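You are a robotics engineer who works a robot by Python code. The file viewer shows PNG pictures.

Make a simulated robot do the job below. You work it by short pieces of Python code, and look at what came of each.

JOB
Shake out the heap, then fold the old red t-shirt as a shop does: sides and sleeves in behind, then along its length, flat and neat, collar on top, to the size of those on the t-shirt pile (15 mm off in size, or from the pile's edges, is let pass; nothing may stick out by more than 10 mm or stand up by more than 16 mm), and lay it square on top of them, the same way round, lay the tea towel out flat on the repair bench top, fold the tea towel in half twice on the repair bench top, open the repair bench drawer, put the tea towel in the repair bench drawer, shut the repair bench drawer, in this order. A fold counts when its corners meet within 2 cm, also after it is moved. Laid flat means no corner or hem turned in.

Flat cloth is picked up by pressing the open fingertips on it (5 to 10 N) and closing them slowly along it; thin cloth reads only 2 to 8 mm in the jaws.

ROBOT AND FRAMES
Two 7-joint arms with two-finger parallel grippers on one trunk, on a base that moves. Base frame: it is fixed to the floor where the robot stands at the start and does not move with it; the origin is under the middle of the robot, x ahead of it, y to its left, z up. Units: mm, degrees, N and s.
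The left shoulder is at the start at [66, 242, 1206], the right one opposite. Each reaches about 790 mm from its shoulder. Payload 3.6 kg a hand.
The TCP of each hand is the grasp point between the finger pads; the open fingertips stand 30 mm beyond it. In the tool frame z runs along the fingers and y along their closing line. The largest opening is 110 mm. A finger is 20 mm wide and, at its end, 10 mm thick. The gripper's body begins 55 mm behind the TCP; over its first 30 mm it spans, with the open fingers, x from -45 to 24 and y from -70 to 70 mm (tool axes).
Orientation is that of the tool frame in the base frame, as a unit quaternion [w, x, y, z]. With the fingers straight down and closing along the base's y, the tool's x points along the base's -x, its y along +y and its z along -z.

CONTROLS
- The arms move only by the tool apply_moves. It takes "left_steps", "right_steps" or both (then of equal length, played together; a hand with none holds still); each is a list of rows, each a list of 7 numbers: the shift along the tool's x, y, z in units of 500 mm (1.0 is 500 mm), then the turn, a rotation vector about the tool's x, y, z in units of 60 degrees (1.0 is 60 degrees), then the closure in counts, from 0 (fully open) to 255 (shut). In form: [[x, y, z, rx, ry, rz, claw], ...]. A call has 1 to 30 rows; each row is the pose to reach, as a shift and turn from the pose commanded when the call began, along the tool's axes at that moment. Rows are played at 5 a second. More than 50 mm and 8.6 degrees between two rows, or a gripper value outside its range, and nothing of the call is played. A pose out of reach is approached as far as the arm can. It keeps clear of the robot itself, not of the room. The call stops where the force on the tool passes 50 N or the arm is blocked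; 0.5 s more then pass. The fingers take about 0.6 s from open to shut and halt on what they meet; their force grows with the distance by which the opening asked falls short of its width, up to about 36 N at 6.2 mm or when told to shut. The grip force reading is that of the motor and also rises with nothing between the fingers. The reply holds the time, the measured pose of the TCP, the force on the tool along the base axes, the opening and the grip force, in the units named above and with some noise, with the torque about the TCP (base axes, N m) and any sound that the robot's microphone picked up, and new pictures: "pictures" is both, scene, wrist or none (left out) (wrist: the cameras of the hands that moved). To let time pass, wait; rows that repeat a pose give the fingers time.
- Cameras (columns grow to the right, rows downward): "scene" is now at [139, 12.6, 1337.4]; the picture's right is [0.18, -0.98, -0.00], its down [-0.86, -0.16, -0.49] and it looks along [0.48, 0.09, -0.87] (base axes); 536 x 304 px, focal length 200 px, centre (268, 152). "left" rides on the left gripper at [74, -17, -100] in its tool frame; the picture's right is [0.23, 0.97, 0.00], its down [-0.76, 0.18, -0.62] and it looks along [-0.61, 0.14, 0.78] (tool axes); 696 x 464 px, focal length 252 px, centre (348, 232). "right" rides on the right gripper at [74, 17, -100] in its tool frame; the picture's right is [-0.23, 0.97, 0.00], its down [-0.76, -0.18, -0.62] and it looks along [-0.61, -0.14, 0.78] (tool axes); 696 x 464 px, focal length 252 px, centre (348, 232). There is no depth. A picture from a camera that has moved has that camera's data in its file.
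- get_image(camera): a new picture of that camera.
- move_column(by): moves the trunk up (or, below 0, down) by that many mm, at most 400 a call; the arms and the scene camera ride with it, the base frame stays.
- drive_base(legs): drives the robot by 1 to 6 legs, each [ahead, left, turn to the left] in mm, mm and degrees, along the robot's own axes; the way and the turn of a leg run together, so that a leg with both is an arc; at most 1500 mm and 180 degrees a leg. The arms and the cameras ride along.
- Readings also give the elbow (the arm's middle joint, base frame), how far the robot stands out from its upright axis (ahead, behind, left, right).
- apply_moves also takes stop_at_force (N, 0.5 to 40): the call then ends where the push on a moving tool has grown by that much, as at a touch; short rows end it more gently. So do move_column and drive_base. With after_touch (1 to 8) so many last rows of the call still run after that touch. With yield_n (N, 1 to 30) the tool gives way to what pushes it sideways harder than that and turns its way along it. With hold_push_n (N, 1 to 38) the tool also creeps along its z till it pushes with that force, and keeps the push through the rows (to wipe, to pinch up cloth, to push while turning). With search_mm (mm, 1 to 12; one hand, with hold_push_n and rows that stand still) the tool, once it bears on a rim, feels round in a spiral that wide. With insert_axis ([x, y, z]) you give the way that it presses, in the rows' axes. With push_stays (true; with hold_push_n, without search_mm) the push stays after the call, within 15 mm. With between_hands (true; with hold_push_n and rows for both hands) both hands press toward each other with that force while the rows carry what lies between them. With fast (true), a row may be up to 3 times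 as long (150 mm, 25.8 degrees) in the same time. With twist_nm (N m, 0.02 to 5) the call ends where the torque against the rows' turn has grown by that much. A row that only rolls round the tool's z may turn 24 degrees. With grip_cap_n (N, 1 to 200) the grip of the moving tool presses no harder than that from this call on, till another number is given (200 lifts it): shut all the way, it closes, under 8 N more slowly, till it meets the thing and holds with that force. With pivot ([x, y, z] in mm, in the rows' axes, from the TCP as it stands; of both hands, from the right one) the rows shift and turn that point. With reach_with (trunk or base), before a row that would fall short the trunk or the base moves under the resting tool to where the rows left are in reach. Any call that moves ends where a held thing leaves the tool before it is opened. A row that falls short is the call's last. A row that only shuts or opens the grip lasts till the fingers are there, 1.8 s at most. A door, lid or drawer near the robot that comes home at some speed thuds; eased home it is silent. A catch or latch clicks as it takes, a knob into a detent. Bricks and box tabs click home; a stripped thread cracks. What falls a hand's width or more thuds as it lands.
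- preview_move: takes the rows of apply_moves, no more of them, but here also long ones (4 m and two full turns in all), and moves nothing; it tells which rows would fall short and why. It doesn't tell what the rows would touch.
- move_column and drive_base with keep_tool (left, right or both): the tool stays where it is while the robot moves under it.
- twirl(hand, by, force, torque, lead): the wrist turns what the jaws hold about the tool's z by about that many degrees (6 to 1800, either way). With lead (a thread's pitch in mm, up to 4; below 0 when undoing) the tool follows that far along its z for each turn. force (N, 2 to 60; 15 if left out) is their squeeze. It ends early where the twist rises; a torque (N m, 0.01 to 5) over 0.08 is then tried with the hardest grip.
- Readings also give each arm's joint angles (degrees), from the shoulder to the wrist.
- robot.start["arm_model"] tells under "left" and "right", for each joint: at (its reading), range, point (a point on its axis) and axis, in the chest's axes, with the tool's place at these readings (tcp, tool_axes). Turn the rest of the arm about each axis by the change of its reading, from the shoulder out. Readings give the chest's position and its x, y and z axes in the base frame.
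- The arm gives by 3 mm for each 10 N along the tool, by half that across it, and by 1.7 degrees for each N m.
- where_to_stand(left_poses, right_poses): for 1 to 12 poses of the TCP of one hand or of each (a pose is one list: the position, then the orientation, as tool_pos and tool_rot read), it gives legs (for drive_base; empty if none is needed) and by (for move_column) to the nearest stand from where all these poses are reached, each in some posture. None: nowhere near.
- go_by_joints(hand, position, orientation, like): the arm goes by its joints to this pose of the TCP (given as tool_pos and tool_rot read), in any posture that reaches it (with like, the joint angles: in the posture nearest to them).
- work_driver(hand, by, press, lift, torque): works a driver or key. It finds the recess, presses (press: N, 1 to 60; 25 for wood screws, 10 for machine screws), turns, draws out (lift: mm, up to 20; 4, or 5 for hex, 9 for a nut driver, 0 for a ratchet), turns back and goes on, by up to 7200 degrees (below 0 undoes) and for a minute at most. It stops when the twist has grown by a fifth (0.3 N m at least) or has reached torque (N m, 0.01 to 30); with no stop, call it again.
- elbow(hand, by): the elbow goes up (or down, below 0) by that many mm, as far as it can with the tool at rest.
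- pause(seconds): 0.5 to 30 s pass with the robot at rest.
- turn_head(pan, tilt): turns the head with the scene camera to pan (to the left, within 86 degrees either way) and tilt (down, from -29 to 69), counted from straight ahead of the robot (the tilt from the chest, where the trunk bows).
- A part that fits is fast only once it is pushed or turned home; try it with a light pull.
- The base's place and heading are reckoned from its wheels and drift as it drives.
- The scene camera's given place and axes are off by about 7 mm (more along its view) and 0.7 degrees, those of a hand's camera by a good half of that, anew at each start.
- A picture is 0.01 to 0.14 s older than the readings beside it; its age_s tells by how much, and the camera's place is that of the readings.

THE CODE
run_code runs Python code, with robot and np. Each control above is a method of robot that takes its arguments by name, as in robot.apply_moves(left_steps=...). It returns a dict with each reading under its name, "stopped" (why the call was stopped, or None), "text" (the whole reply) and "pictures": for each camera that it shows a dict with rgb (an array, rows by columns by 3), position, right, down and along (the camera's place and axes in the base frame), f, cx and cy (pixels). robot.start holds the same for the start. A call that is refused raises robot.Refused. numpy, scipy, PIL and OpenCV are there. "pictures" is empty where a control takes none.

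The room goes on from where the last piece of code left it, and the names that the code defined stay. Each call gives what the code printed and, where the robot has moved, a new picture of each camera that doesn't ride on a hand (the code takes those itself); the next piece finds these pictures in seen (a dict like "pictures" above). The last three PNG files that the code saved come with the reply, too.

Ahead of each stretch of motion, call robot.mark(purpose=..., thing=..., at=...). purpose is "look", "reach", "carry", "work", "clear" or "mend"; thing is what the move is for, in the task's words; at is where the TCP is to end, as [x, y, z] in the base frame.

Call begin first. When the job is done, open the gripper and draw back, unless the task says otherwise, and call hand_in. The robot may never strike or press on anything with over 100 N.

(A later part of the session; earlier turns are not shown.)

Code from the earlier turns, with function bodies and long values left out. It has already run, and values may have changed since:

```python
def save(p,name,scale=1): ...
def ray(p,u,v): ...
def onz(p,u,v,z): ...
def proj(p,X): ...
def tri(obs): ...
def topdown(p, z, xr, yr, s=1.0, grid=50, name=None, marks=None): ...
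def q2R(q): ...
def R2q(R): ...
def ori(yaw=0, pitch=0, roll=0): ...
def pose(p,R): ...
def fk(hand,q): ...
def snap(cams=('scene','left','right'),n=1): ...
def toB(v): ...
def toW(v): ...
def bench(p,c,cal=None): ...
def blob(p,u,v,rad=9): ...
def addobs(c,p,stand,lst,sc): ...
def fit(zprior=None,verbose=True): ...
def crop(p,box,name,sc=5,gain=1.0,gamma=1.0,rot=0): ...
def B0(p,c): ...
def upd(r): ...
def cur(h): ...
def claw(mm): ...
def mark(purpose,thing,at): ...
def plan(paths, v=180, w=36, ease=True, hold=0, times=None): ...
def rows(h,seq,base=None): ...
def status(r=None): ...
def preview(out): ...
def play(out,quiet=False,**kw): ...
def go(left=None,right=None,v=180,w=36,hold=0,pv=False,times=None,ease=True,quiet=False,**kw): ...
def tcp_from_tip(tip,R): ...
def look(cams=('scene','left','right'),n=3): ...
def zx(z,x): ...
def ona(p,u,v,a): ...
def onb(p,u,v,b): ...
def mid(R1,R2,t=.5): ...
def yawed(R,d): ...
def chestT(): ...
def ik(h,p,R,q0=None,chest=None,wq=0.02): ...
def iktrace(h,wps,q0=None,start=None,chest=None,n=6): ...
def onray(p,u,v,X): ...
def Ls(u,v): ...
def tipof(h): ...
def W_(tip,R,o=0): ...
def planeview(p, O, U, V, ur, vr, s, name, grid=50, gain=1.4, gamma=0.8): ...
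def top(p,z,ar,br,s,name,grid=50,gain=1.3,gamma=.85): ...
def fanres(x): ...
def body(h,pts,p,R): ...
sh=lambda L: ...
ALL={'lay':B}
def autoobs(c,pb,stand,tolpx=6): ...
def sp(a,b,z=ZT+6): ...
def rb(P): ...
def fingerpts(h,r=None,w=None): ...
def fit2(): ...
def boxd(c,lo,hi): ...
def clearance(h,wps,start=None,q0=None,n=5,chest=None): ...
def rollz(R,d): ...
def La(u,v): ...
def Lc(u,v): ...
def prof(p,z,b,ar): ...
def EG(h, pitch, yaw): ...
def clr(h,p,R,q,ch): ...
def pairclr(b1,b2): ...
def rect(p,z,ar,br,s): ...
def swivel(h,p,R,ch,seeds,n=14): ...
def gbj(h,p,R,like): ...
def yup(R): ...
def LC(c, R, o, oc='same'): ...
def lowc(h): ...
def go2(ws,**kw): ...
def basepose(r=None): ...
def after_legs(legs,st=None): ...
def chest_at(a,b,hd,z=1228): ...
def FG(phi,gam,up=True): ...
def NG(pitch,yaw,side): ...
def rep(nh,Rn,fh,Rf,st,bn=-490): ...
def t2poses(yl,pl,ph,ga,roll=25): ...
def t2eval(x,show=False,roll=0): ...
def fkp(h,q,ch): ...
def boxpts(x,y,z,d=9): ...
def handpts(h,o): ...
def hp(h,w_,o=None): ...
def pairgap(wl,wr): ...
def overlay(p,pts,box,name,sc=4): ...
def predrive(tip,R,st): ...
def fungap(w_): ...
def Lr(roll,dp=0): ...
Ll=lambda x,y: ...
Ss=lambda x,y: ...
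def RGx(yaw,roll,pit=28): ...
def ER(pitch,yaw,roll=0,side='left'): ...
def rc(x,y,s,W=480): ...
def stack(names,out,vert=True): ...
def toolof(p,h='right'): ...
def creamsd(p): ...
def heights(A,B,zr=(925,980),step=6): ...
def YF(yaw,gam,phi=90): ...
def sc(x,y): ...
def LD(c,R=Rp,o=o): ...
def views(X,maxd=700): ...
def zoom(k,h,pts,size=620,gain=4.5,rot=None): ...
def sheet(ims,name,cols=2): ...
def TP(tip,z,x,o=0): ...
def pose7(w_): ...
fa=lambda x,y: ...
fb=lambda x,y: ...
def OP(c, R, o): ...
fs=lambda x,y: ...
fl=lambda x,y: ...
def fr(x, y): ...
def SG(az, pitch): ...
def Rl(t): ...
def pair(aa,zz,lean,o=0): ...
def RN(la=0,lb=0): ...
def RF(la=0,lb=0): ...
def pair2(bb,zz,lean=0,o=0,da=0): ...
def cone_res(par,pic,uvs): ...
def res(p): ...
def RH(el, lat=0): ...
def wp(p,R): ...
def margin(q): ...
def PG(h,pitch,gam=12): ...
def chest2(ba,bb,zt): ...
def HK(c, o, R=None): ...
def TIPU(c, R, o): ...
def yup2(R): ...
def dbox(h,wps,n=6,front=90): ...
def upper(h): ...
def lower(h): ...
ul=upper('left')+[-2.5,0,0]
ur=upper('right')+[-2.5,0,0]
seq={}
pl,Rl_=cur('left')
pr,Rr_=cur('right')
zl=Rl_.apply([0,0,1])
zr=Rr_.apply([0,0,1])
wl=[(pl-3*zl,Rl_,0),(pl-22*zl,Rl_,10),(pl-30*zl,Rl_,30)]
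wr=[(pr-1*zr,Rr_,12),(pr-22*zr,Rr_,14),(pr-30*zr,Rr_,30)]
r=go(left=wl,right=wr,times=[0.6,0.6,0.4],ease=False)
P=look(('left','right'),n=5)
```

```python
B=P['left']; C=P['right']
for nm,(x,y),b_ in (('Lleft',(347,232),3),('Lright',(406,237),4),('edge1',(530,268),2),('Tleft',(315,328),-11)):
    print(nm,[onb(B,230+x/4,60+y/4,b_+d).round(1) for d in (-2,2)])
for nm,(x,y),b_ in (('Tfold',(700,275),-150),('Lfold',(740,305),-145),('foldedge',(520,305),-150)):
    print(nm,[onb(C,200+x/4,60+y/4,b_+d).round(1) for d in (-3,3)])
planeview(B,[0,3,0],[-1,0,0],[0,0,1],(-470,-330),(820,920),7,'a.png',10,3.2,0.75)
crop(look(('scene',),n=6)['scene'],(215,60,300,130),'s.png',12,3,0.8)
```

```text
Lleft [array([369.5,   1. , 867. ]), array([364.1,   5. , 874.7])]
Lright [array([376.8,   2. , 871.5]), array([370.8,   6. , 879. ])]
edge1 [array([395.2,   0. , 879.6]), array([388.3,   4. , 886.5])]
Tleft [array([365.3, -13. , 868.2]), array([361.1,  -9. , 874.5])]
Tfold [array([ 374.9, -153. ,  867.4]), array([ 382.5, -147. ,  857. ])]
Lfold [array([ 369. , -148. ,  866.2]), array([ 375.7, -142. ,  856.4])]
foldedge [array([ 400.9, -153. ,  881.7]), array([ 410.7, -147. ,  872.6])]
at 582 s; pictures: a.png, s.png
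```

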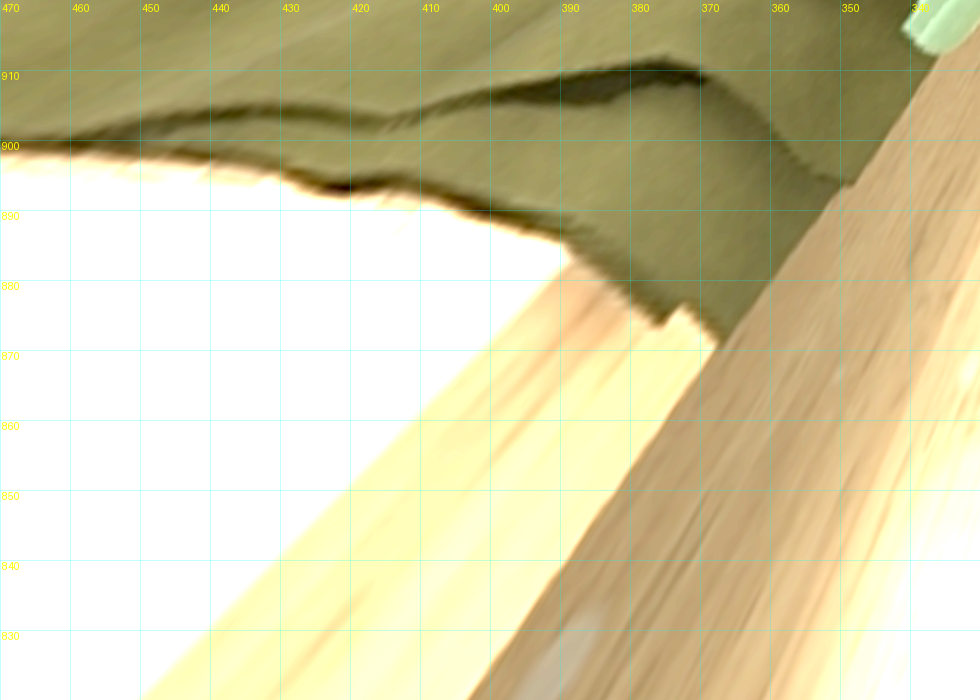

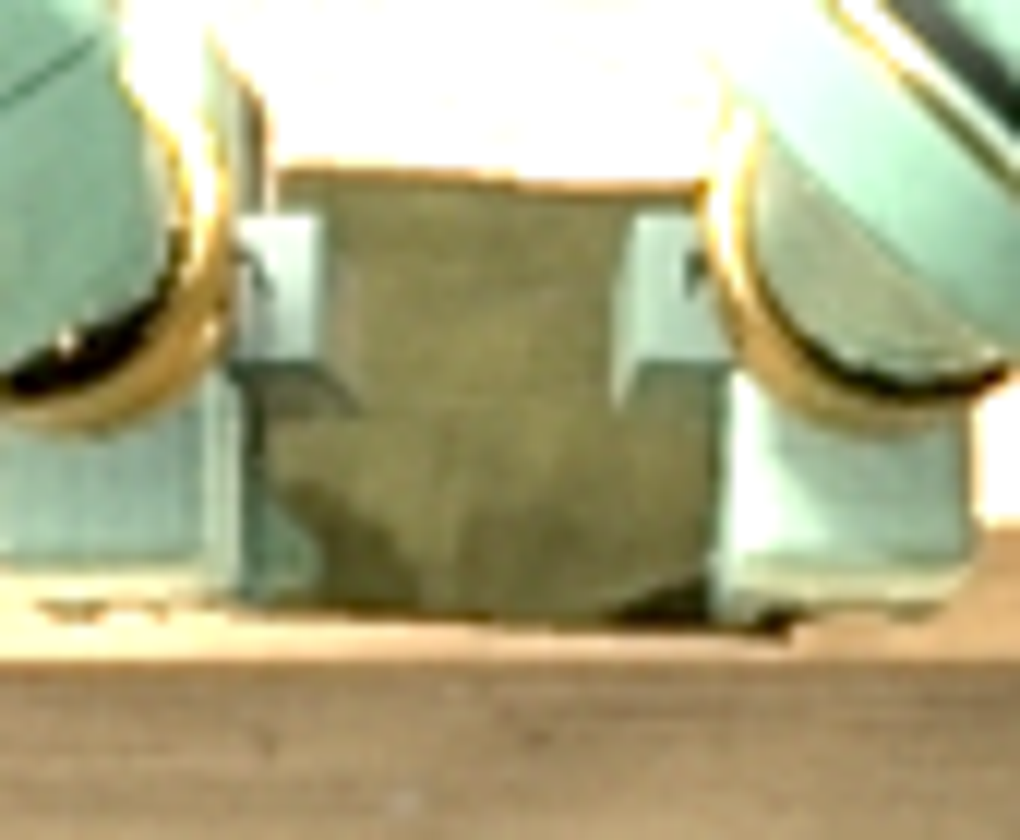

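```python
def TIPL(c,R,o,oc='same'): return (np.array(c,float)-30*R.apply([0,0,1])+o/2*yup2(R),R,o if oc=='same' else oc)
for pit in (25,30,35,40):
    for gam in (8,16):
        RL_,RR_=PG('left',pit,8),PG('right',pit,gam)
        wl=[TIPL((350,-28,880),mid(cur('left')[1],RL_,.6),45),TIPL((362,-28,842),RL_,56),TIPL((386,-28,838),RL_,56),TIPL((384,-28,884),RL_,4)]
        wr=[TIPL((352,-130,884),mid(cur('right')[1],RR_,.6),45),TIPL((364,-130,842),RR_,56),TIPL((388,-130,836),RR_,56),TIPL((386,-130,888),RR_,4)]
        ok=go(left=wl,right=wr,v=100,pv=True); print(pit,gam,ok['text'][:160])
        q,e,pts=ik('right',wr[2][0],RR_); print('   ',q.round(),round(e,1))
```

```text
rows 8
PREVIEW right hand would fall short: row 4, 5, 6, 7, 8 (row 4: joint 5, 7 at its end (1 is at the shoulder); short by 23.0 mm and 5.0 degrees; another posture of the arm reaches the last pose; with reach_with the robot looks for a place from which the rows are in reach)
25 8 right hand would fall short: row 4, 5, 6, 7, 8 (row 4: joint 5, 7 at its end (1 is at the shoulder); short by 23.0 mm and 5.0 degrees; another posture of the ar
    [ 103.    8. -116.   73. -164.   56.  172.] 25.6
rows 8
PREVIEW right hand would fall short: row 4, 5, 6, 7, 8 (row 4: joint 5, 7 at its end (1 is at the shoulder); short by 21.0 mm and 5.0 degrees; another posture of the arm reaches the last pose; with reach_with the robot looks for a place from which the rows are in reach)
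25 16 right hand would fall short: row 4, 5, 6, 7, 8 (row 4: joint 5, 7 at its end (1 is at the shoulder); short by 21.0 mm and 5.0 degrees; another posture of the ar
    [ 100.   14. -112.   75. -164.   44.  172.] 25.6
rows 7
PREVIEW right hand would fall short: row 4, 5, 6, 7 (row 4: joint 5, 7 at its end (1 is at the shoulder); short by 22.0 mm and 5.0 degrees; another posture of the arm reaches the last pose; with reach_with the robot looks for a place from which the rows are in reach)
30 8 right hand would fall short: row 4, 5, 6, 7 (row 4: joint 5, 7 at its end (1 is at the shoulder); short by 22.0 mm and 5.0 degrees; another posture of the arm r
    [ 102.    9. -114.   73. -164.   56.  172.] 11.1
rows 7
PREVIEW right hand would fall short: row 4, 5, 6, 7 (row 4: joint 5, 7 at its end (1 is at the shoulder); short by 22.0 mm and 5.0 degrees; another posture of the arm reaches the last pose; with reach_with the robot looks for a place from which the rows are in reach)
30 16 right hand would fall short: row 4, 5, 6, 7 (row 4: joint 5, 7 at its end (1 is at the shoulder); short by 22.0 mm and 5.0 degrees; another posture of the arm r
    [  99.   14. -110.   75. -164.   45.  172.] 11.2
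rows 7
PREVIEW every row is in reach
35 8 every row is in reach
    [  98.   10. -108.   72. -164.   58.  166.] 0.0
rows 7
PREVIEW every row is in reach
35 16 every row is in reach
    [  93.   16.  -99.   74. -164.   49.  160.] 0.0
rows 7
PREVIEW every row is in reach
40 8 every row is in reach
    [  92.   10.  -94.   69. -161.   62.  149.] 0.0
rows 7
PREVIEW every row is in reach
40 16 every row is in reach
    [  89.   15.  -90.   71. -157.   52.  146.] 0.0
at 582 s; pictures: scene
```

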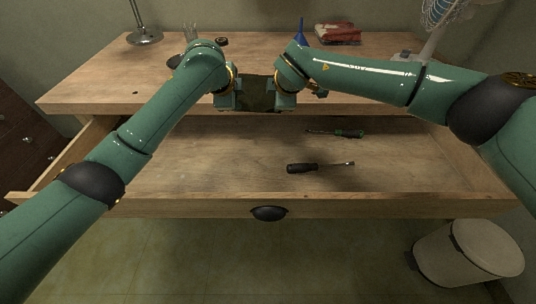

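```python
RL_,RR_=PG('left',37,8),PG('right',37,12)
wl=[TIPL((346,-28,880),mid(cur('left')[1],RL_,.5),55),TIPL((350,-28,842),RL_,80),TIPL((385,-28,834),RL_,80)]
wr=[TIPL((348,-129,882),mid(cur('right')[1],RR_,.5),55),TIPL((352,-129,842),RR_,80),TIPL((387,-129,834),RR_,80)]
ok=go(left=wl,right=wr,times=[0.5,0.6,0.7],pv=True); print(ok['text'][:200],[pairgap(a_,b_) for a_,b_ in zip(wl,wr)])
if 'every row is in reach' in ok['text']:
    mark('reach','tea towel',[385,-78,884])
    r=go(left=wl,right=wr,times=[0.5,0.6,0.7])
    print(lower('left'),lower('right'),upper('left'),upper('right'))
    P=look(('left','right'),n=5); ALL['e3']=P
    crop(P['left'],(200,60,500,260),'l.png',3.8,3.2,0.75); crop(P['right'],(200,60,500,260),'r.png',3.8,3.2,0.75)
    print(P['left']['position'].round(),P['right']['position'].round())
```

```text
rows 9
PREVIEW every row is in reach
every row is in reach [38.5, 41.9, 41.9]
left [385.  -24.1 883.8] z [ 0.79 -0.14 -0.59] x [ 0.11  0.99 -0.08] F [-0.7  0.5  0.1] w 79.9 g 0.1 elb [ 16. 184. 940.] q [ 66.  16. -51.  79.  37. -72. -26.]
right [ 387.1 -135.3  883. ] z [ 0.78  0.21 -0.59] x [ 0.17 -0.98 -0.13] F [1.2 1.4 0.6] w 79.9 g 0.1 elb [  72. -402. 1066.] q [  96.   12. -101.   71. -159.   53.  158.]
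stopped: None clock 584.5 chest [-256. -123. 1114.] []
[384.74623727 -28.09839721 834.0045307 ] [ 386.26212635 -128.97973652  833.44490643] [432.69403749 -28.24121122 897.91852023] [ 434.55298923 -128.87238533  897.10015789]
[306.  60. 924.] [ 310. -229.  917.]
at 584 s; pictures: scene, l.png, r.png
```

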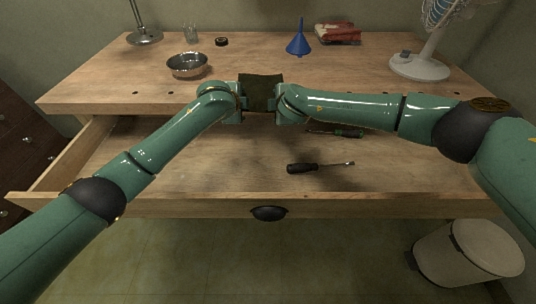

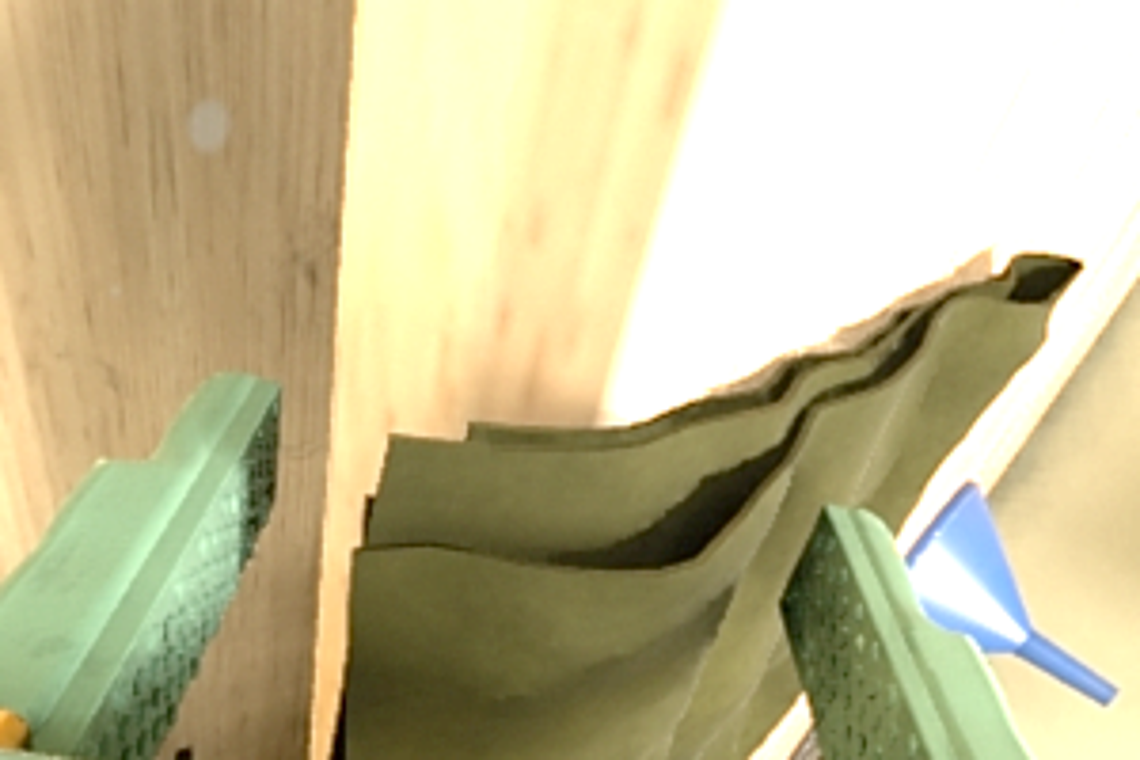

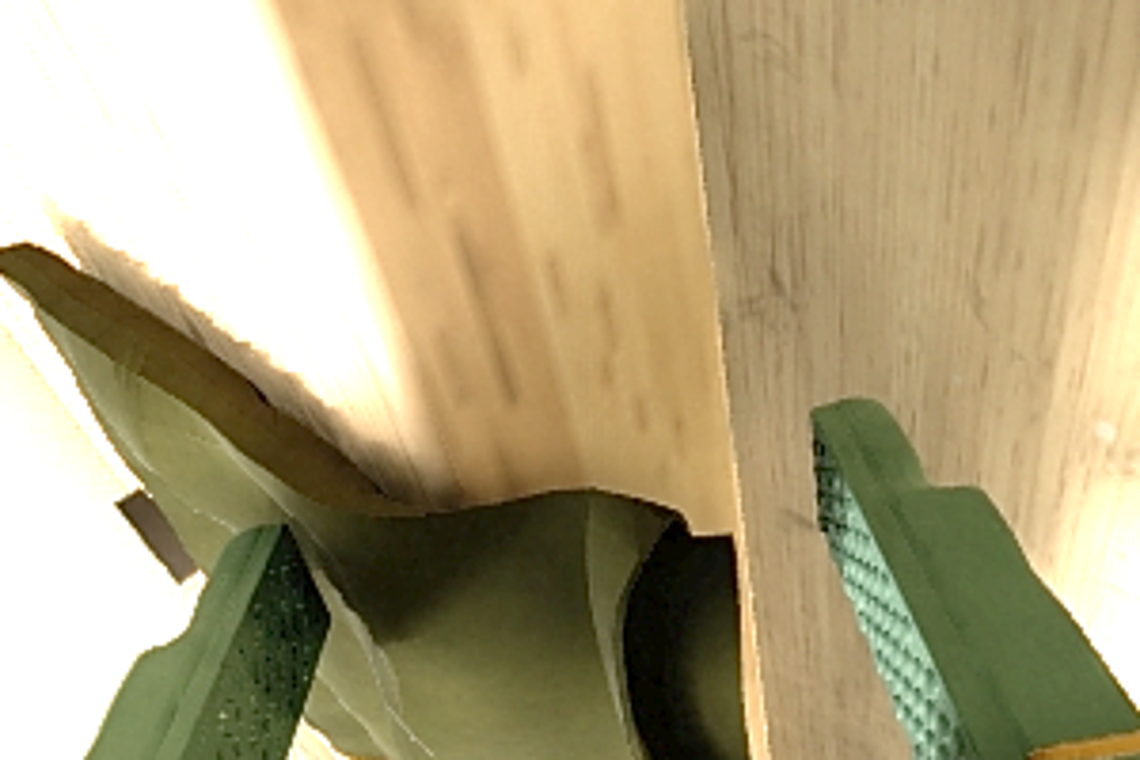

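```python
E2,E3=ALL['e2'],ALL['e3']
for nm,c,p2,p3 in (('Lleft','left',(347,232),(389,435)),('Lright','left',(406,237),(468,423)),('Tleft','left',(315,328),(353,549)),('Lfold','right',(740,305),(733,536)),('Tfold','right',(700,275),(680,515))):
    x0=230 if c=='left' else 200
    X,e=tri([(E2[c],x0+p2[0]/4,60+p2[1]/4),(E3[c],200+p3[0]/3.8,60+p3[1]/3.8)]); print(nm,X.round(1),e)
print([onb(E3['left'],200+365/3.8,60+496/3.8,b_).round(1) for b_ in (-8,-11,-14)])
def edge_line(obs):  # a line along b seen in several pictures -> (a,z)
    A_=[];b_=[]
    for p,u,v in obs:
        o,d=ray(p,u,v); n_=np.array([d[2],-d[0]]); n_/=np.linalg.norm(n_); A_.append(n_); b_.append(n_@o[[0,2]])
    return np.linalg.lstsq(np.array(A_),np.array(b_),rcond=None)[0].round(1)
print('L bottom',edge_line([(E2['left'],230+365/4,60+120/4),(E3['left'],200+343/3.8,60+200/3.8),(ALL['e0']['left'],150+345/2.6,40+150/2.6)]),'L top',edge_line([(E2['left'],230+552/4,60+120/4),(E3['left'],200+657/3.8,60+200/3.8),(ALL['e0']['left'],150+463/2.6,40+150/2.6)]))
print('R bottom',edge_line([(E2['right'],200+672/4,60+120/4),(E3['right'],200+703/3.8,60+200/3.8)]),'R top',edge_line([(E2['right'],200+482/4,60+120/4),(E3['right'],200+347/3.8,60+200/3.8)]))
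```

```text
Lleft [368.4   1.8 868.5] [0.0, 0.0]
Lright [376.3   2.4 872.1] [0.1, 0.1]
Tleft [366.2 -13.7 867.1] [0.1, 0.1]
Lfold [ 373.2 -144.9  861. ] [0.5, 0.5]
Tfold [ 374.7 -153.2  867.7] [0.0, 0.0]
[array([368.7,  -8. , 865.8]), array([371.4, -11. , 863.3]), array([374.2, -14. , 860.7])]
L bottom [393.5 833.7] L top [395.2 876.1]
R bottom [395.8 839.7] R top [397.1 882.1]
at 584 s; pictures: none, as the robot has not moved
```

```python
pathL=[(388,840,78),(389.5,846,72),(387.5,852,65),(385.5,859,56),(384,866,46),(384.5,873,37),(386,880,27),(388,886,16),(390,890,6),(390,890.5,3),(390,890.5,3),(390,890.5,3)]
pathR=[(389.5,839,79),(391,845,76),(387,853,68),(383.5,862,58),(381,871,48),(381.5,878,39),(383.5,885,29),(386,891,18),(388.5,895,7),(389,895.5,3),(389,895.5,3),(389,895.5,3)]
seq={}
for h,pa,b_,R in (('left',pathL,-28,RL_),('right',pathR,-129,RR_)):
    seq[h]=[(TIPL((a_,b_,z_),R,o)[0],R,(claw(min(80,o+4)) if o>4 else 255)) for a_,z_,o in pa]
ok=preview(seq)
if 'every row is in reach' in ok['text']:
    r=play(seq)
    P=look(('left','right'),n=5); ALL['e4']=P
    crop(P['left'],(250,90,450,250),'l.png',5.5,3.2,0.75); crop(P['right'],(240,90,440,250),'r.png',5.5,3.2,0.75)
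```

```text
PREVIEW every row is in reach
left [368.  -23.9 909.3] z [ 0.79 -0.14 -0.6 ] x [ 0.11  0.99 -0.09] F [-0.4  0.7  0. ] w 4.3 g 13.0 elb [ 14. 193. 941.] q [ 66.  17. -49.  86.  40. -79. -23.]
right [ 366.7 -134.9  914.6] z [ 0.78  0.21 -0.59] x [ 0.17 -0.98 -0.12] F [1.  1.6 0.8] w 4.1 g 35.9 elb [  72. -418. 1086.] q [  99.   15. -100.   80. -160.   60.  158.]
stopped: None clock 587.0 chest [-256. -123. 1114.] []
at 587 s; pictures: scene, l.png, r.png
```

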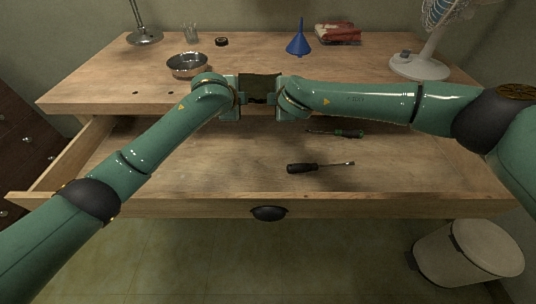

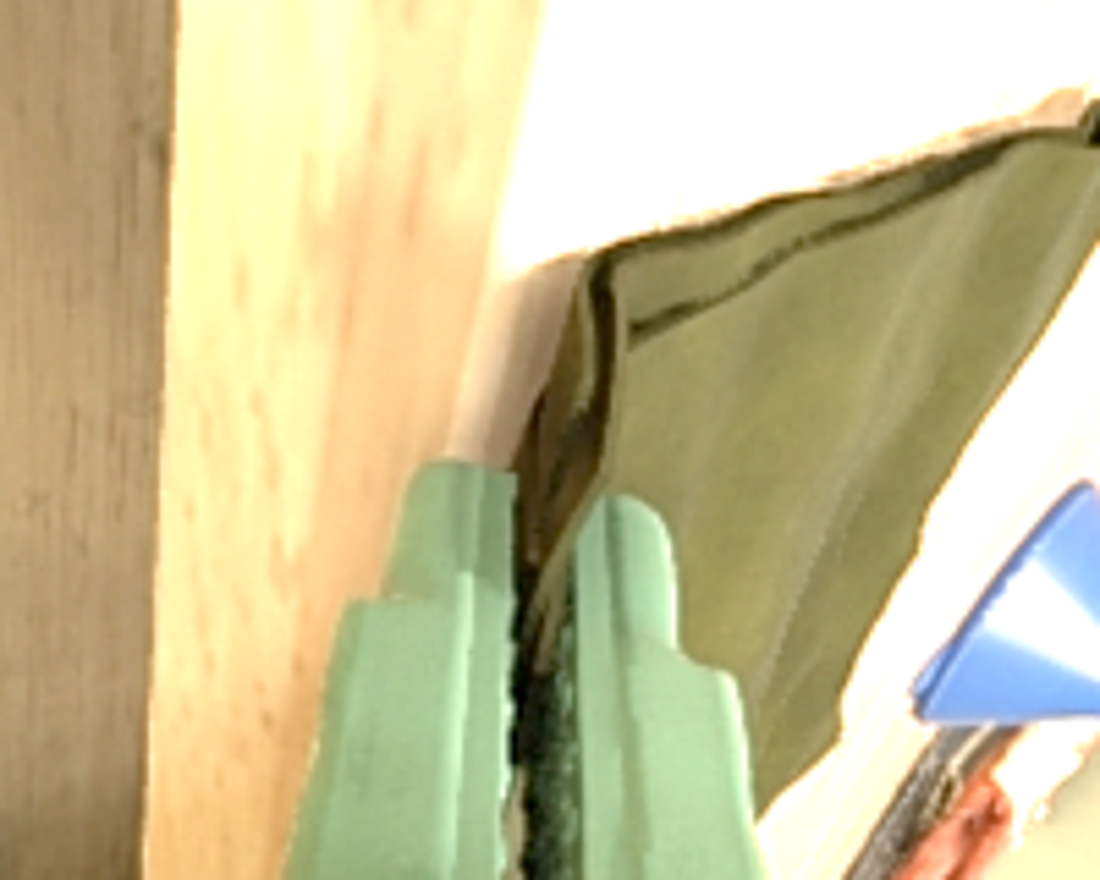

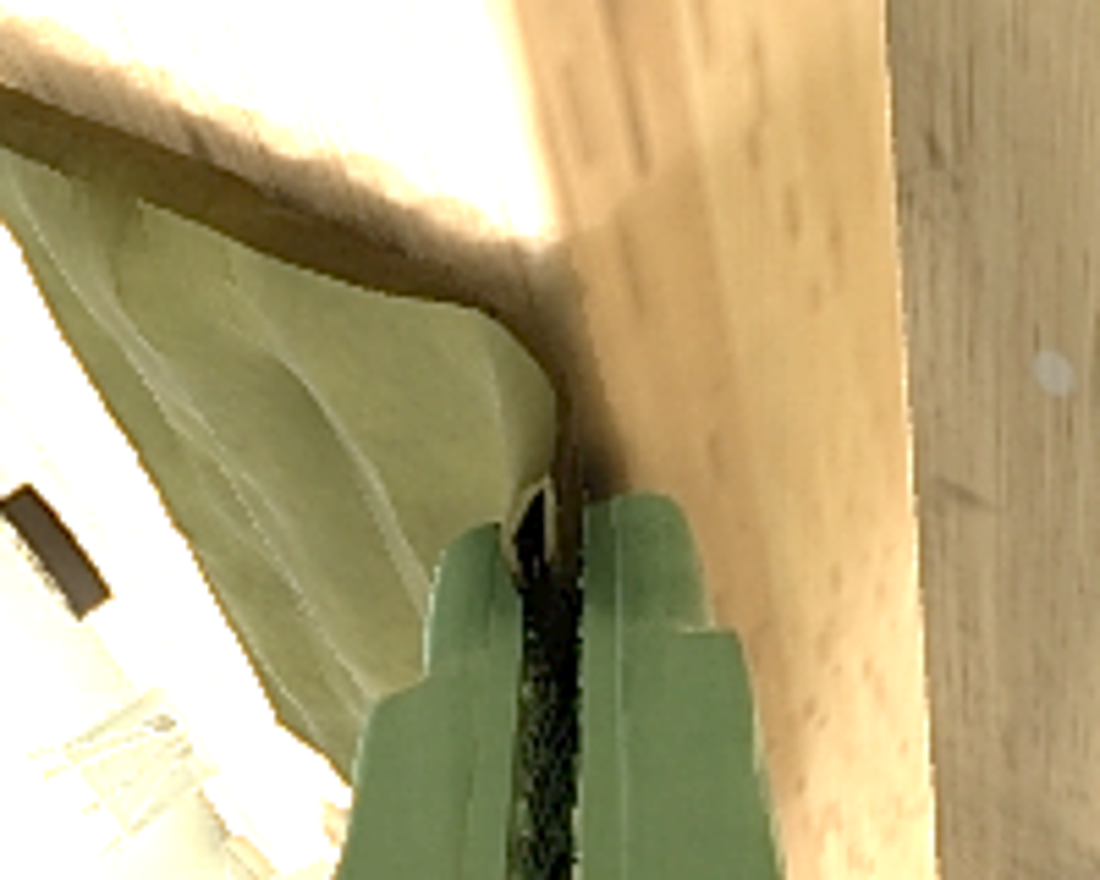

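```python
tl0,tr0=tipof('left'),tipof('right'); print(tl0,tr0); dd=tr0-tl0
def pr3(a_,z_,pit,db,o=0):
    t=np.array([a_,tl0[1]+db,z_]); return W_(t,PG('left',pit,8),o),W_(t+dd,PG('right',pit,12),o)
pts=[pr3(378,930,43,4),pr3(352,1005,56,22),pr3(338,1046,64,46),pr3(350,965,65,48),pr3(356,900,65,48)]
rest=[pr3(322,850,70,48),pr3(268,786,80,48),pr3(225,743,88,48),pr3(205,731,92,48),pr3(178,731,104,48)]
wl=[p[0] for p in pts]; wr=[p[1] for p in pts]
ok=go(left=wl+[p[0] for p in rest],right=wr+[p[1] for p in rest],v=200,w=40,pv=True); print(ok['text'][:300])
dbox('left',wl+[p[0] for p in rest]); dbox('right',wr+[p[1] for p in rest])
if 'every row is in reach' in ok['text']:
    mark('carry','tea towel',[200,-30,760])
    r=go(left=wl,right=wr,times=[0.6,0.8,0.7,0.8,0.8])
    P=look(n=1)
    crop(P['scene'],(150,50,400,230),'s.png',4.5,2.4,0.8)
    crop(P['left'],(150,20,550,300),'l.png',2.8,2.6,0.8); crop(P['right'],(150,20,550,300),'r.png',2.8,2.6,0.8)
```

```text
[391.71260982 -28.22393432 891.39785315] [ 390.21582061 -128.65493451  897.02207895]
rows 18
PREVIEW every row is in reach
every row is in reach
left [356. -20. 950.] [ 70.  17. -46.  88.  53. -93. -20.] 0.0 elb [ 28. 190. 962.] drawer front 82
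left [ 335.   -2. 1030.] [  82.   16.  -41.   84.   81. -120.  -10.] 0.0 elb [  54.  186. 1022.] drawer front 98
left [ 325.   22. 1073.] [  91.   17.  -41.   78.  100. -133.   -4.] 0.0 elb [  63.  194. 1067.] drawer front 149
left [337.  24. 992.] [  81.   17.  -40.   78.   88. -122.  -13.] 0.0 elb [  52.  193. 1018.] drawer front 139
left [343.  24. 927.] [  74.   17.  -41.   77.   78. -112.  -20.] 0.0 elb [ 39. 193. 985.] drawer front 110
left [312.  24. 878.] [  68.   19.  -42.   81.   80. -113.  -17.] 0.0 elb [ 22. 204. 958.] drawer front 92
left [263.  24. 815.] [  62.   21.  -45.   84.   86. -117.  -12.] 0.0 elb [  1. 213. 931.] drawer front 67
left [224.  24. 773.] [  58.   22.  -46.   84.   91. -119.   -9.] 0.0 elb [-14. 218. 914.] drawer front 28
left [206.  24. 761.] [  57.   23.  -48.   84.   95. -121.   -7.] 0.0 elb [-19. 220. 911.] drawer front 14
left [185.  24. 760.] [  61.   22.  -51.   78.  110. -129.   -0.] 0.0 elb [ -6. 216. 923.] drawer front 8
right [ 355. -131.  956.] [ 105.   15.  -99.   81. -147.   65.  149.] 0.0 elb [  73. -418. 1118.] drawer front 150
right [ 334. -113. 1035.] [ 114.   11.  -93.   73. -126.   78.  131.] 0.0 elb [  70. -393. 1171.] drawer front 189
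right [ 324.  -89. 1078.] [ 119.    3.  -91.   60. -116.   88.  120.] 0.0 elb [  65. -352. 1198.] drawer front 249
right [336. -87. 997.] [ 111.    3.  -93.   59. -119.   81.  123.] 0.0 elb [  75. -350. 1152.] drawer front 224
right [342. -87. 932.] [ 104.    3.  -94.   58. -122.   74.  126.] 0.0 elb [  77. -348. 1114.] drawer front 179
right [310. -87. 883.] [ 100.    5.  -96.   64. -123.   74.  130.] 0.0 elb [  77. -359. 1091.] drawer front 130
right [261. -87. 821.] [  94.    6.  -97.   67. -120.   76.  131.] 0.0 elb [  74. -364. 1058.] drawer front 68
right [222. -87. 778.] [  89.    6.  -98.   68. -117.   77.  131.] 0.0 elb [  68. -366. 1033.] drawer front 27
right [205. -87. 766.] [  88.    6.  -98.   68. -115.   78.  130.] 0.0 elb [  66. -366. 1025.] drawer front 13
right [184. -87. 765.] [  87.    3.  -97.   61. -107.   87.  121.] 0.0 elb [  65. -353. 1021.] drawer front 7
left [342.9  24.1 927.5] z [ 0.42 -0.14 -0.9 ] x [ 0.06  0.99 -0.12] F [-0.6  0.6 -0.2] w 4.3 g 12.7 elb [ 37. 192. 984.] q [  74.   17.  -40.   77.   78. -113.  -20.]
right [341.7 -86.6 932.6] z [ 0.41  0.21 -0.89] x [ 0.08 -0.98 -0.19] F [0.5 1.2 0.1] w 4.1 g 36.0 elb [  76. -347. 1116.] q [ 104.    2.  -95.   58. -121.   74.  126.]
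stopped: None clock 591.3 chest [-257. -123. 1114.] []
at 592 s; pictures: scene, s.png, l.png, r.png
```

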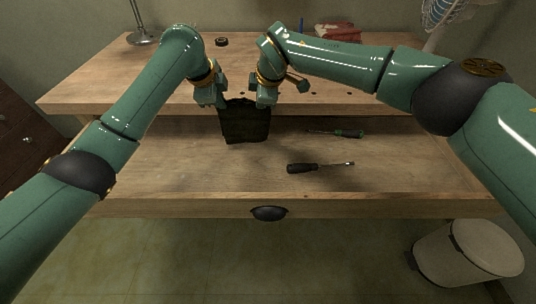

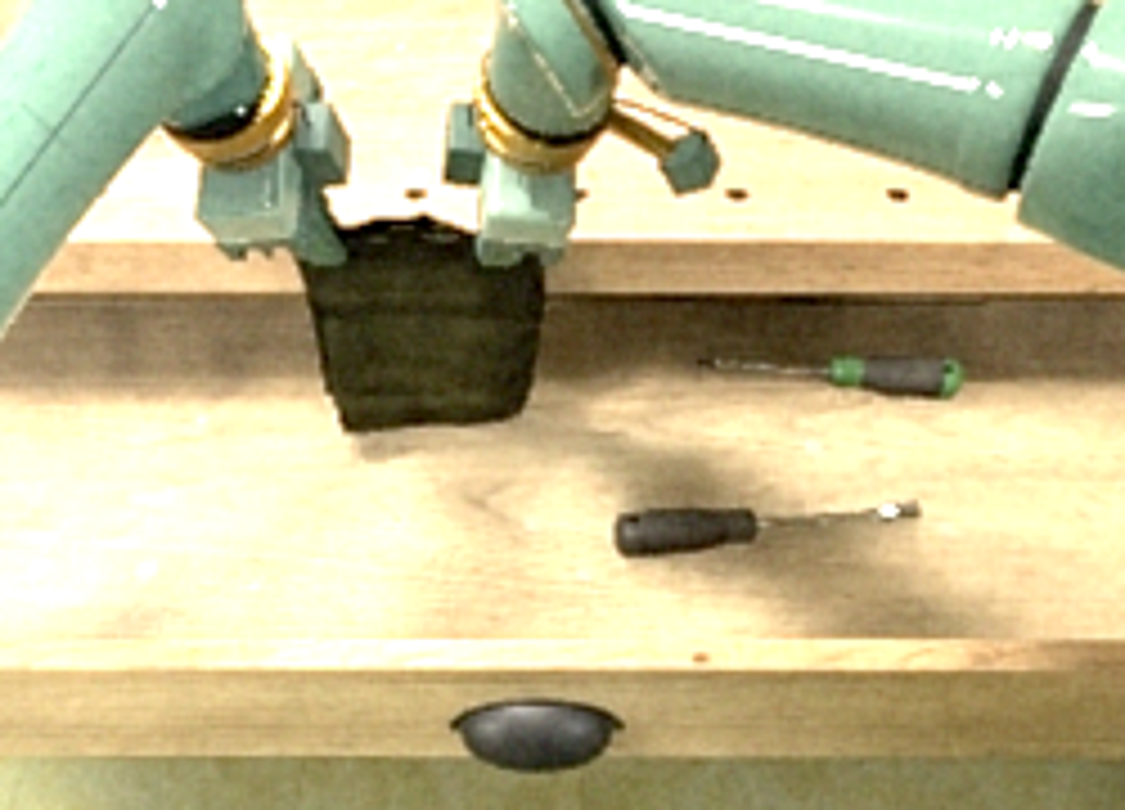

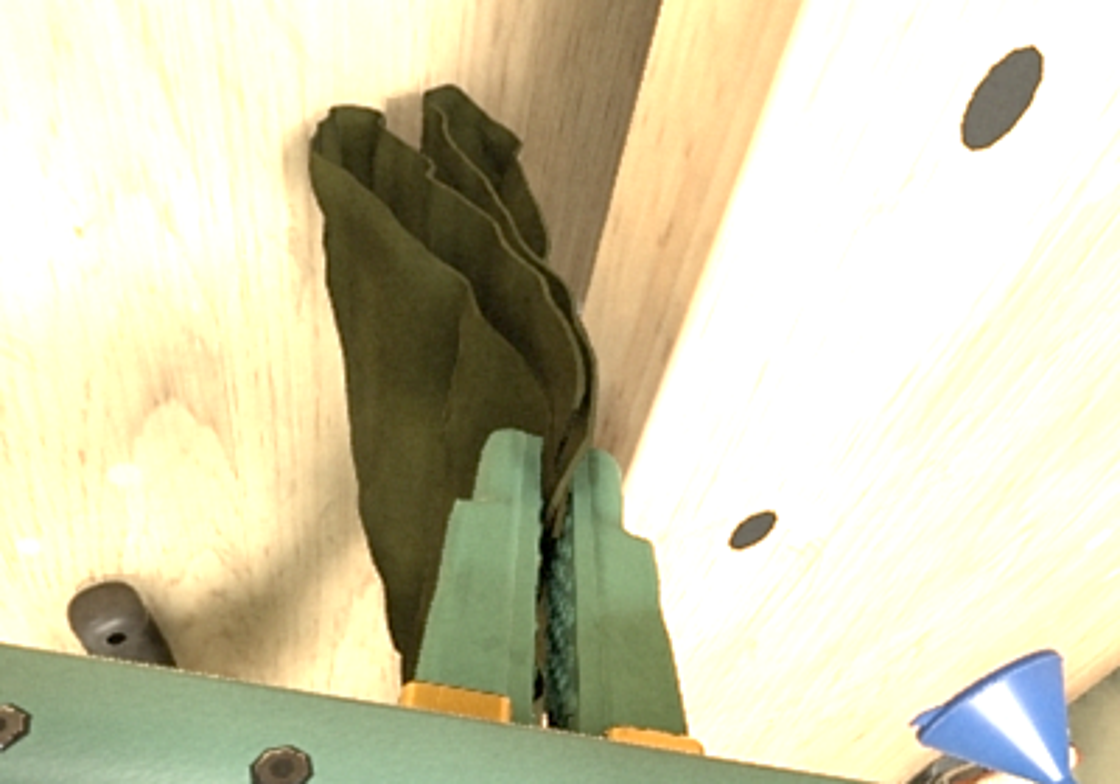

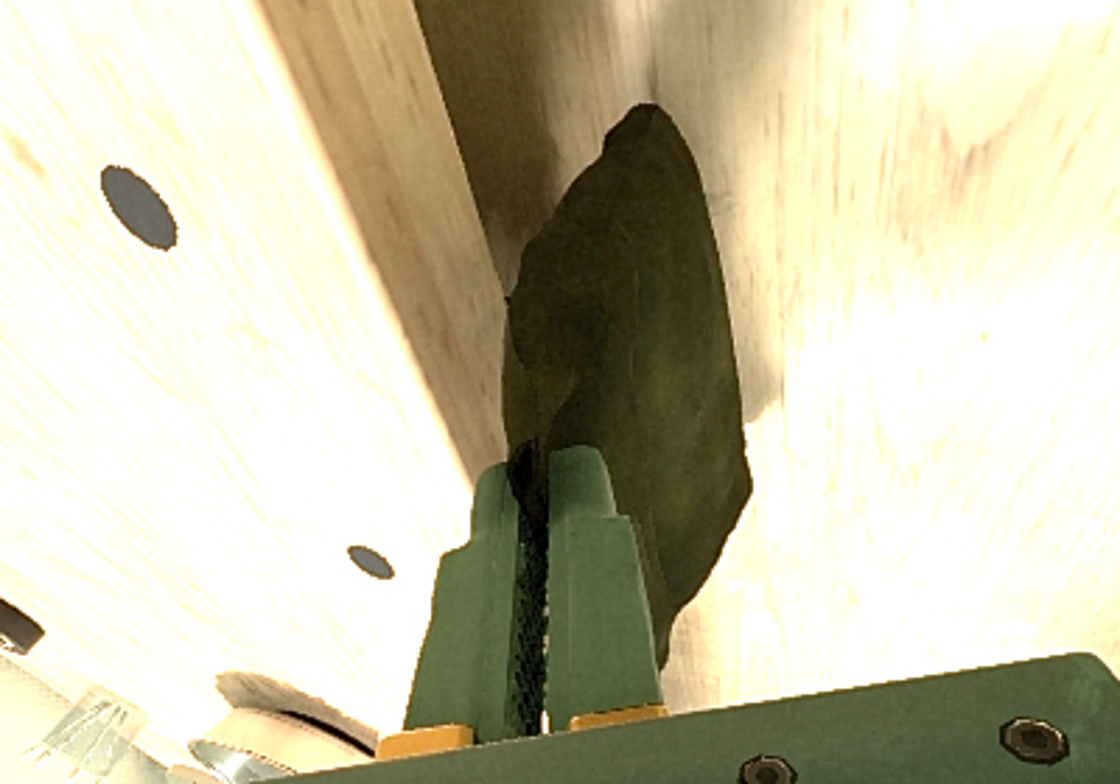

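```python
status()
import inspect
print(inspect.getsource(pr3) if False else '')
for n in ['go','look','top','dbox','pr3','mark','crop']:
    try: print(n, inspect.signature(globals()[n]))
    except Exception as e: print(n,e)
P=look(['scene','left','right'],3)
print(type(P), P.keys() if hasattr(P,'keys') else len(P))
```

```text
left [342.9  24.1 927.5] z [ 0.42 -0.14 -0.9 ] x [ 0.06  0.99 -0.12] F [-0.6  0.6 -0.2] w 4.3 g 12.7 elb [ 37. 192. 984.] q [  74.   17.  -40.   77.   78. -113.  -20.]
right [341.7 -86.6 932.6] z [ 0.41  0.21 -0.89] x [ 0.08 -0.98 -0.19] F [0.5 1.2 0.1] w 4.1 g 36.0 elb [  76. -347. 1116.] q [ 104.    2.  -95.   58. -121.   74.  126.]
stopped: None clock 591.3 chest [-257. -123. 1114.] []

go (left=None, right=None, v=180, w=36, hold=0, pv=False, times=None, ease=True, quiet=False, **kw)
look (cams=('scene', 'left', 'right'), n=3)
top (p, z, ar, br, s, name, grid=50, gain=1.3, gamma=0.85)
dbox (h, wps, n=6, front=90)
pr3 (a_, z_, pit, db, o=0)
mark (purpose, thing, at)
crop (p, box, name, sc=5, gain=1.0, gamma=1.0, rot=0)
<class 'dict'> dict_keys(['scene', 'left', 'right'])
at 592 s; pictures: none, as the robot has not moved
```

```python
from PIL import Image
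for k in ['scene','left','right']:
    im=np.clip(P[k]['rgb'].astype(float)/255,0,1)**0.7*255*1.2
    Image.fromarray(np.clip(im,0,255).astype(np.uint8)).resize((P[k]['rgb'].shape[1]*2,P[k]['rgb'].shape[0]*2),Image.LANCZOS).save(f'v_{k}.png')
for w in [pr3(322,850,70,48),pr3(268,786,80,48),pr3(225,743,88,48),pr3(205,731,92,48)]:
    print(w[0][0].round(0), w[1][0].round(0), w[0][2:], w[1][2:])
```

```text
[312.  24. 878.] [310. -87. 883.] (0,) (0,)
[263.  24. 815.] [261. -87. 821.] (0,) (0,)
[224.  24. 773.] [222. -87. 778.] (0,) (0,)
[206.  24. 761.] [205. -87. 766.] (0,) (0,)
at 592 s; pictures: v_scene.png, v_left.png, v_right.png
```

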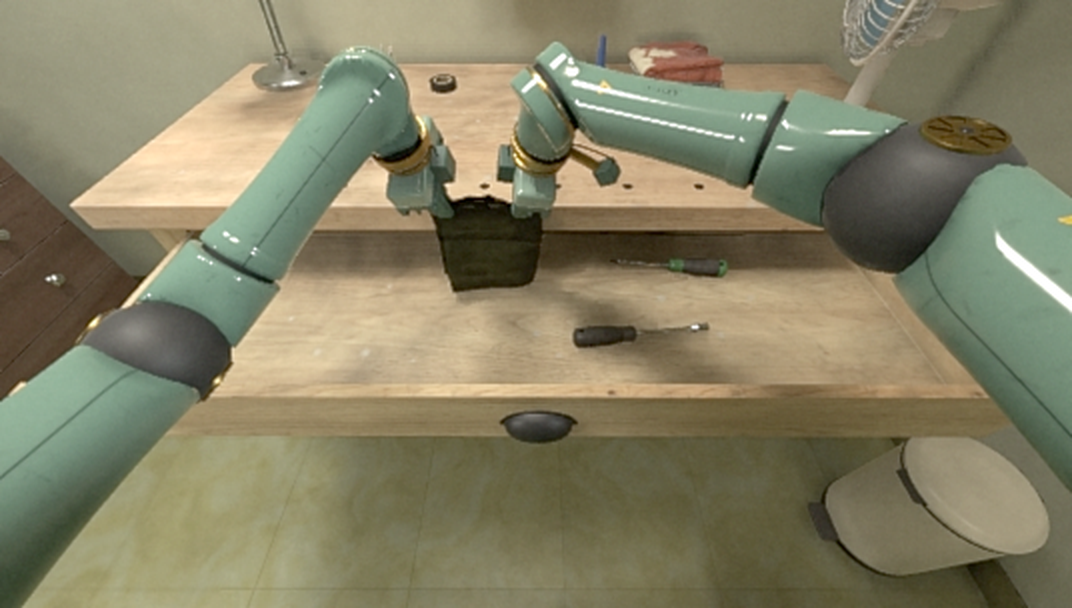

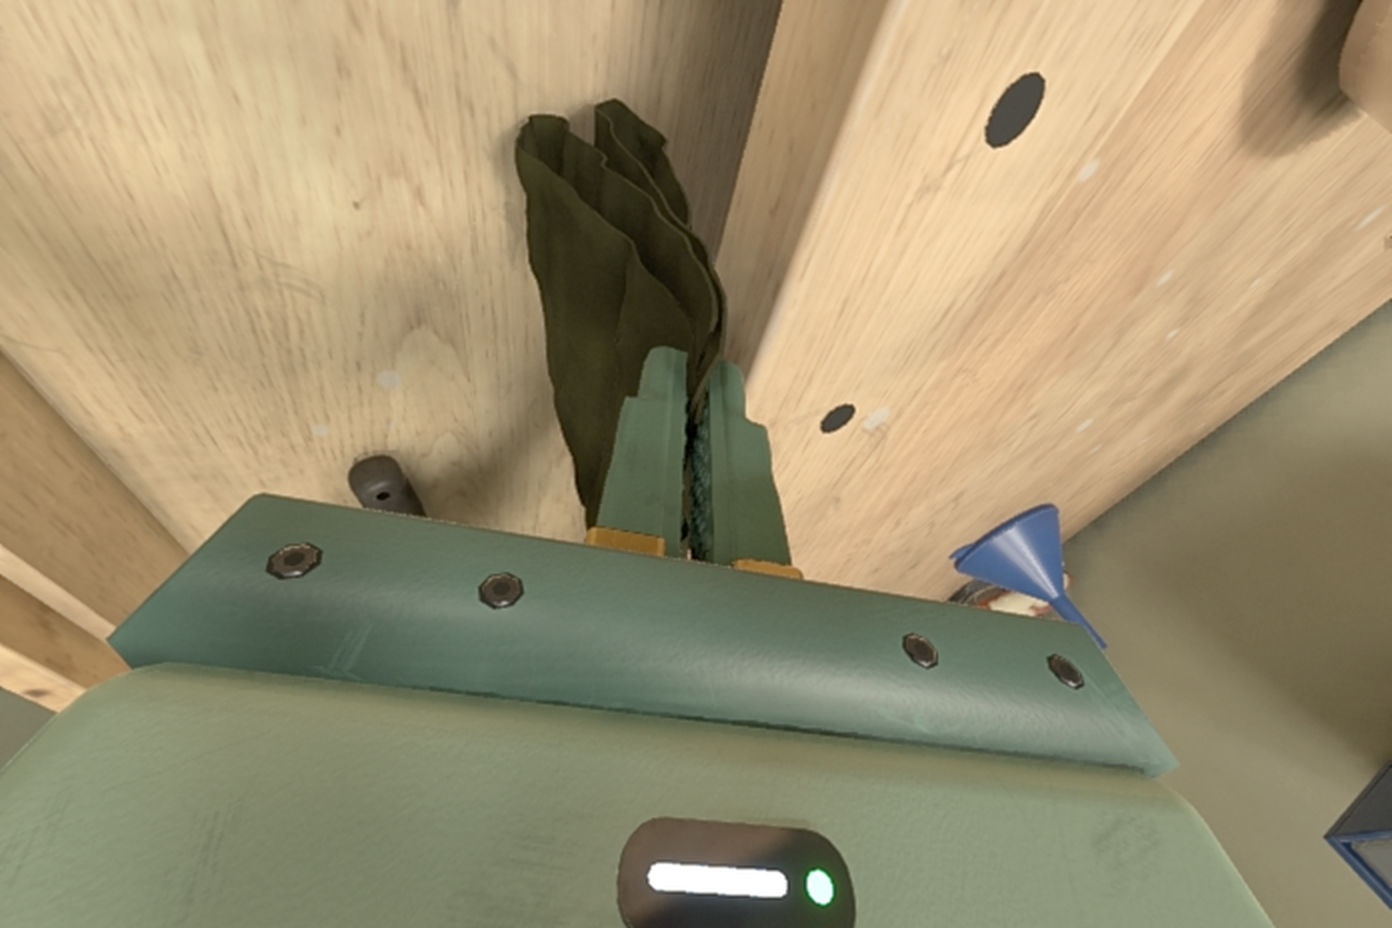

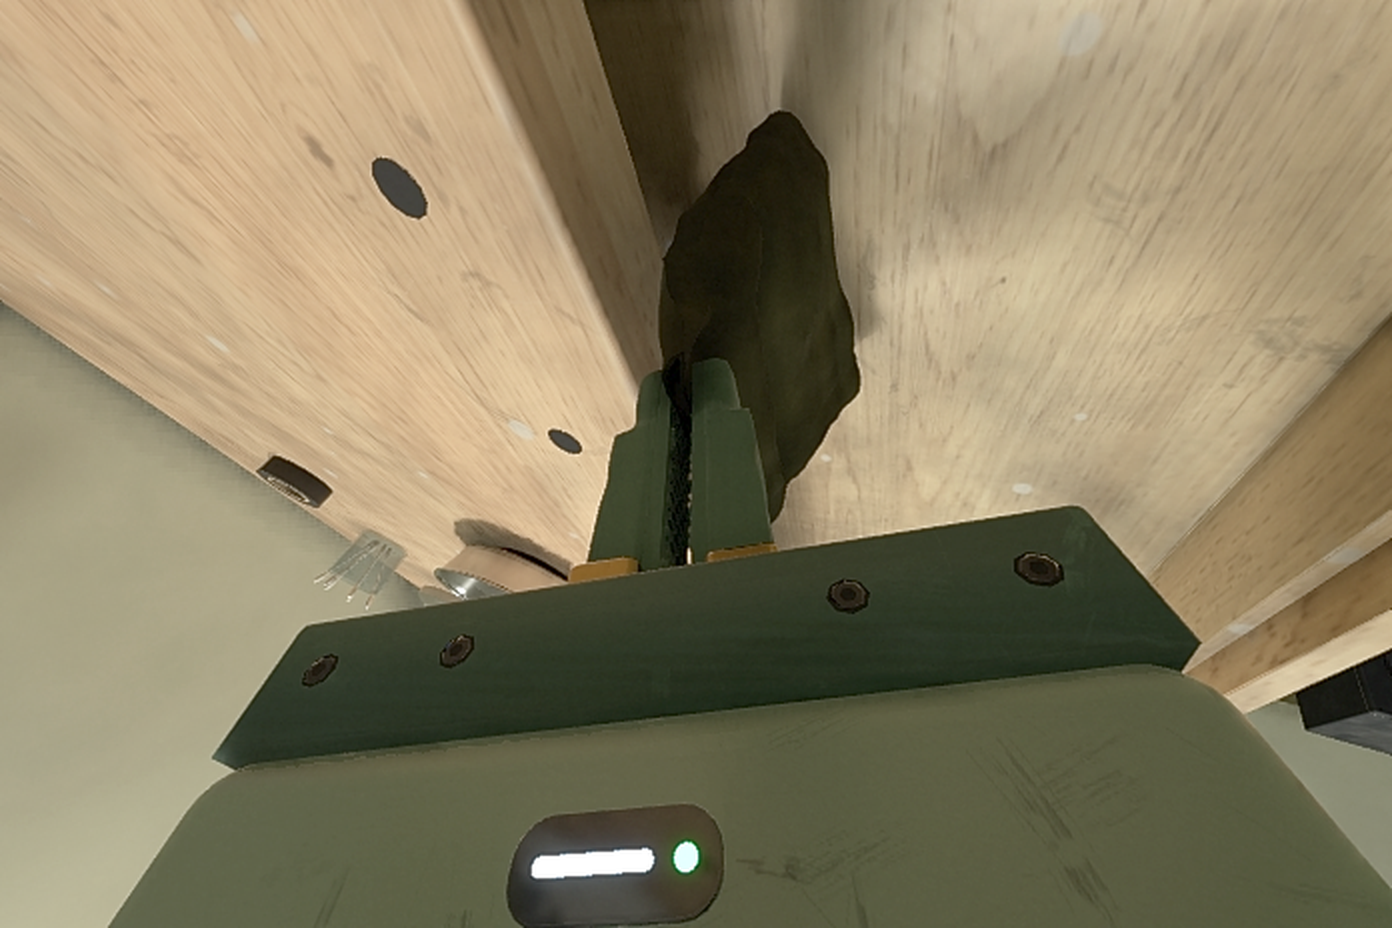

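```python
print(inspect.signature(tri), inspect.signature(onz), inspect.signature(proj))
crop(P['scene'],(205,90,285,155),'c1.png',sc=12,gain=2.5,gamma=0.7)
crop(P['left'],(240,30,380,200),'c2.png',sc=6,gain=2.5,gamma=0.7)
for z in (720,730,740,750):
    print(z,'Lnear',onz(P['left'],266,59,z).round(0),'Lfar',onz(P['left'],304,50,z).round(0),'S',onz(P['scene'],228,145.5,z).round(0),'SR',onz(P['scene'],268,142.5,z).round(0),'R',onz(P['right'],390,56,z).round(0))
```

```text
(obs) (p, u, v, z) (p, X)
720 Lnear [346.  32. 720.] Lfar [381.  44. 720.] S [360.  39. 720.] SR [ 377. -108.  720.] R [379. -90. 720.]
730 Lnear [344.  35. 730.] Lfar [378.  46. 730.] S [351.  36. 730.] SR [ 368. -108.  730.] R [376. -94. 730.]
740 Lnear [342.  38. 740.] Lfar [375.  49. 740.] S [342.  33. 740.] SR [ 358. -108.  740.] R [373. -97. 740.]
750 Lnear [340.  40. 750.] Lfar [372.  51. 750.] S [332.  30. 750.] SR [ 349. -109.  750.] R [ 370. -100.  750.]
at 592 s; pictures: c1.png, c2.png
```

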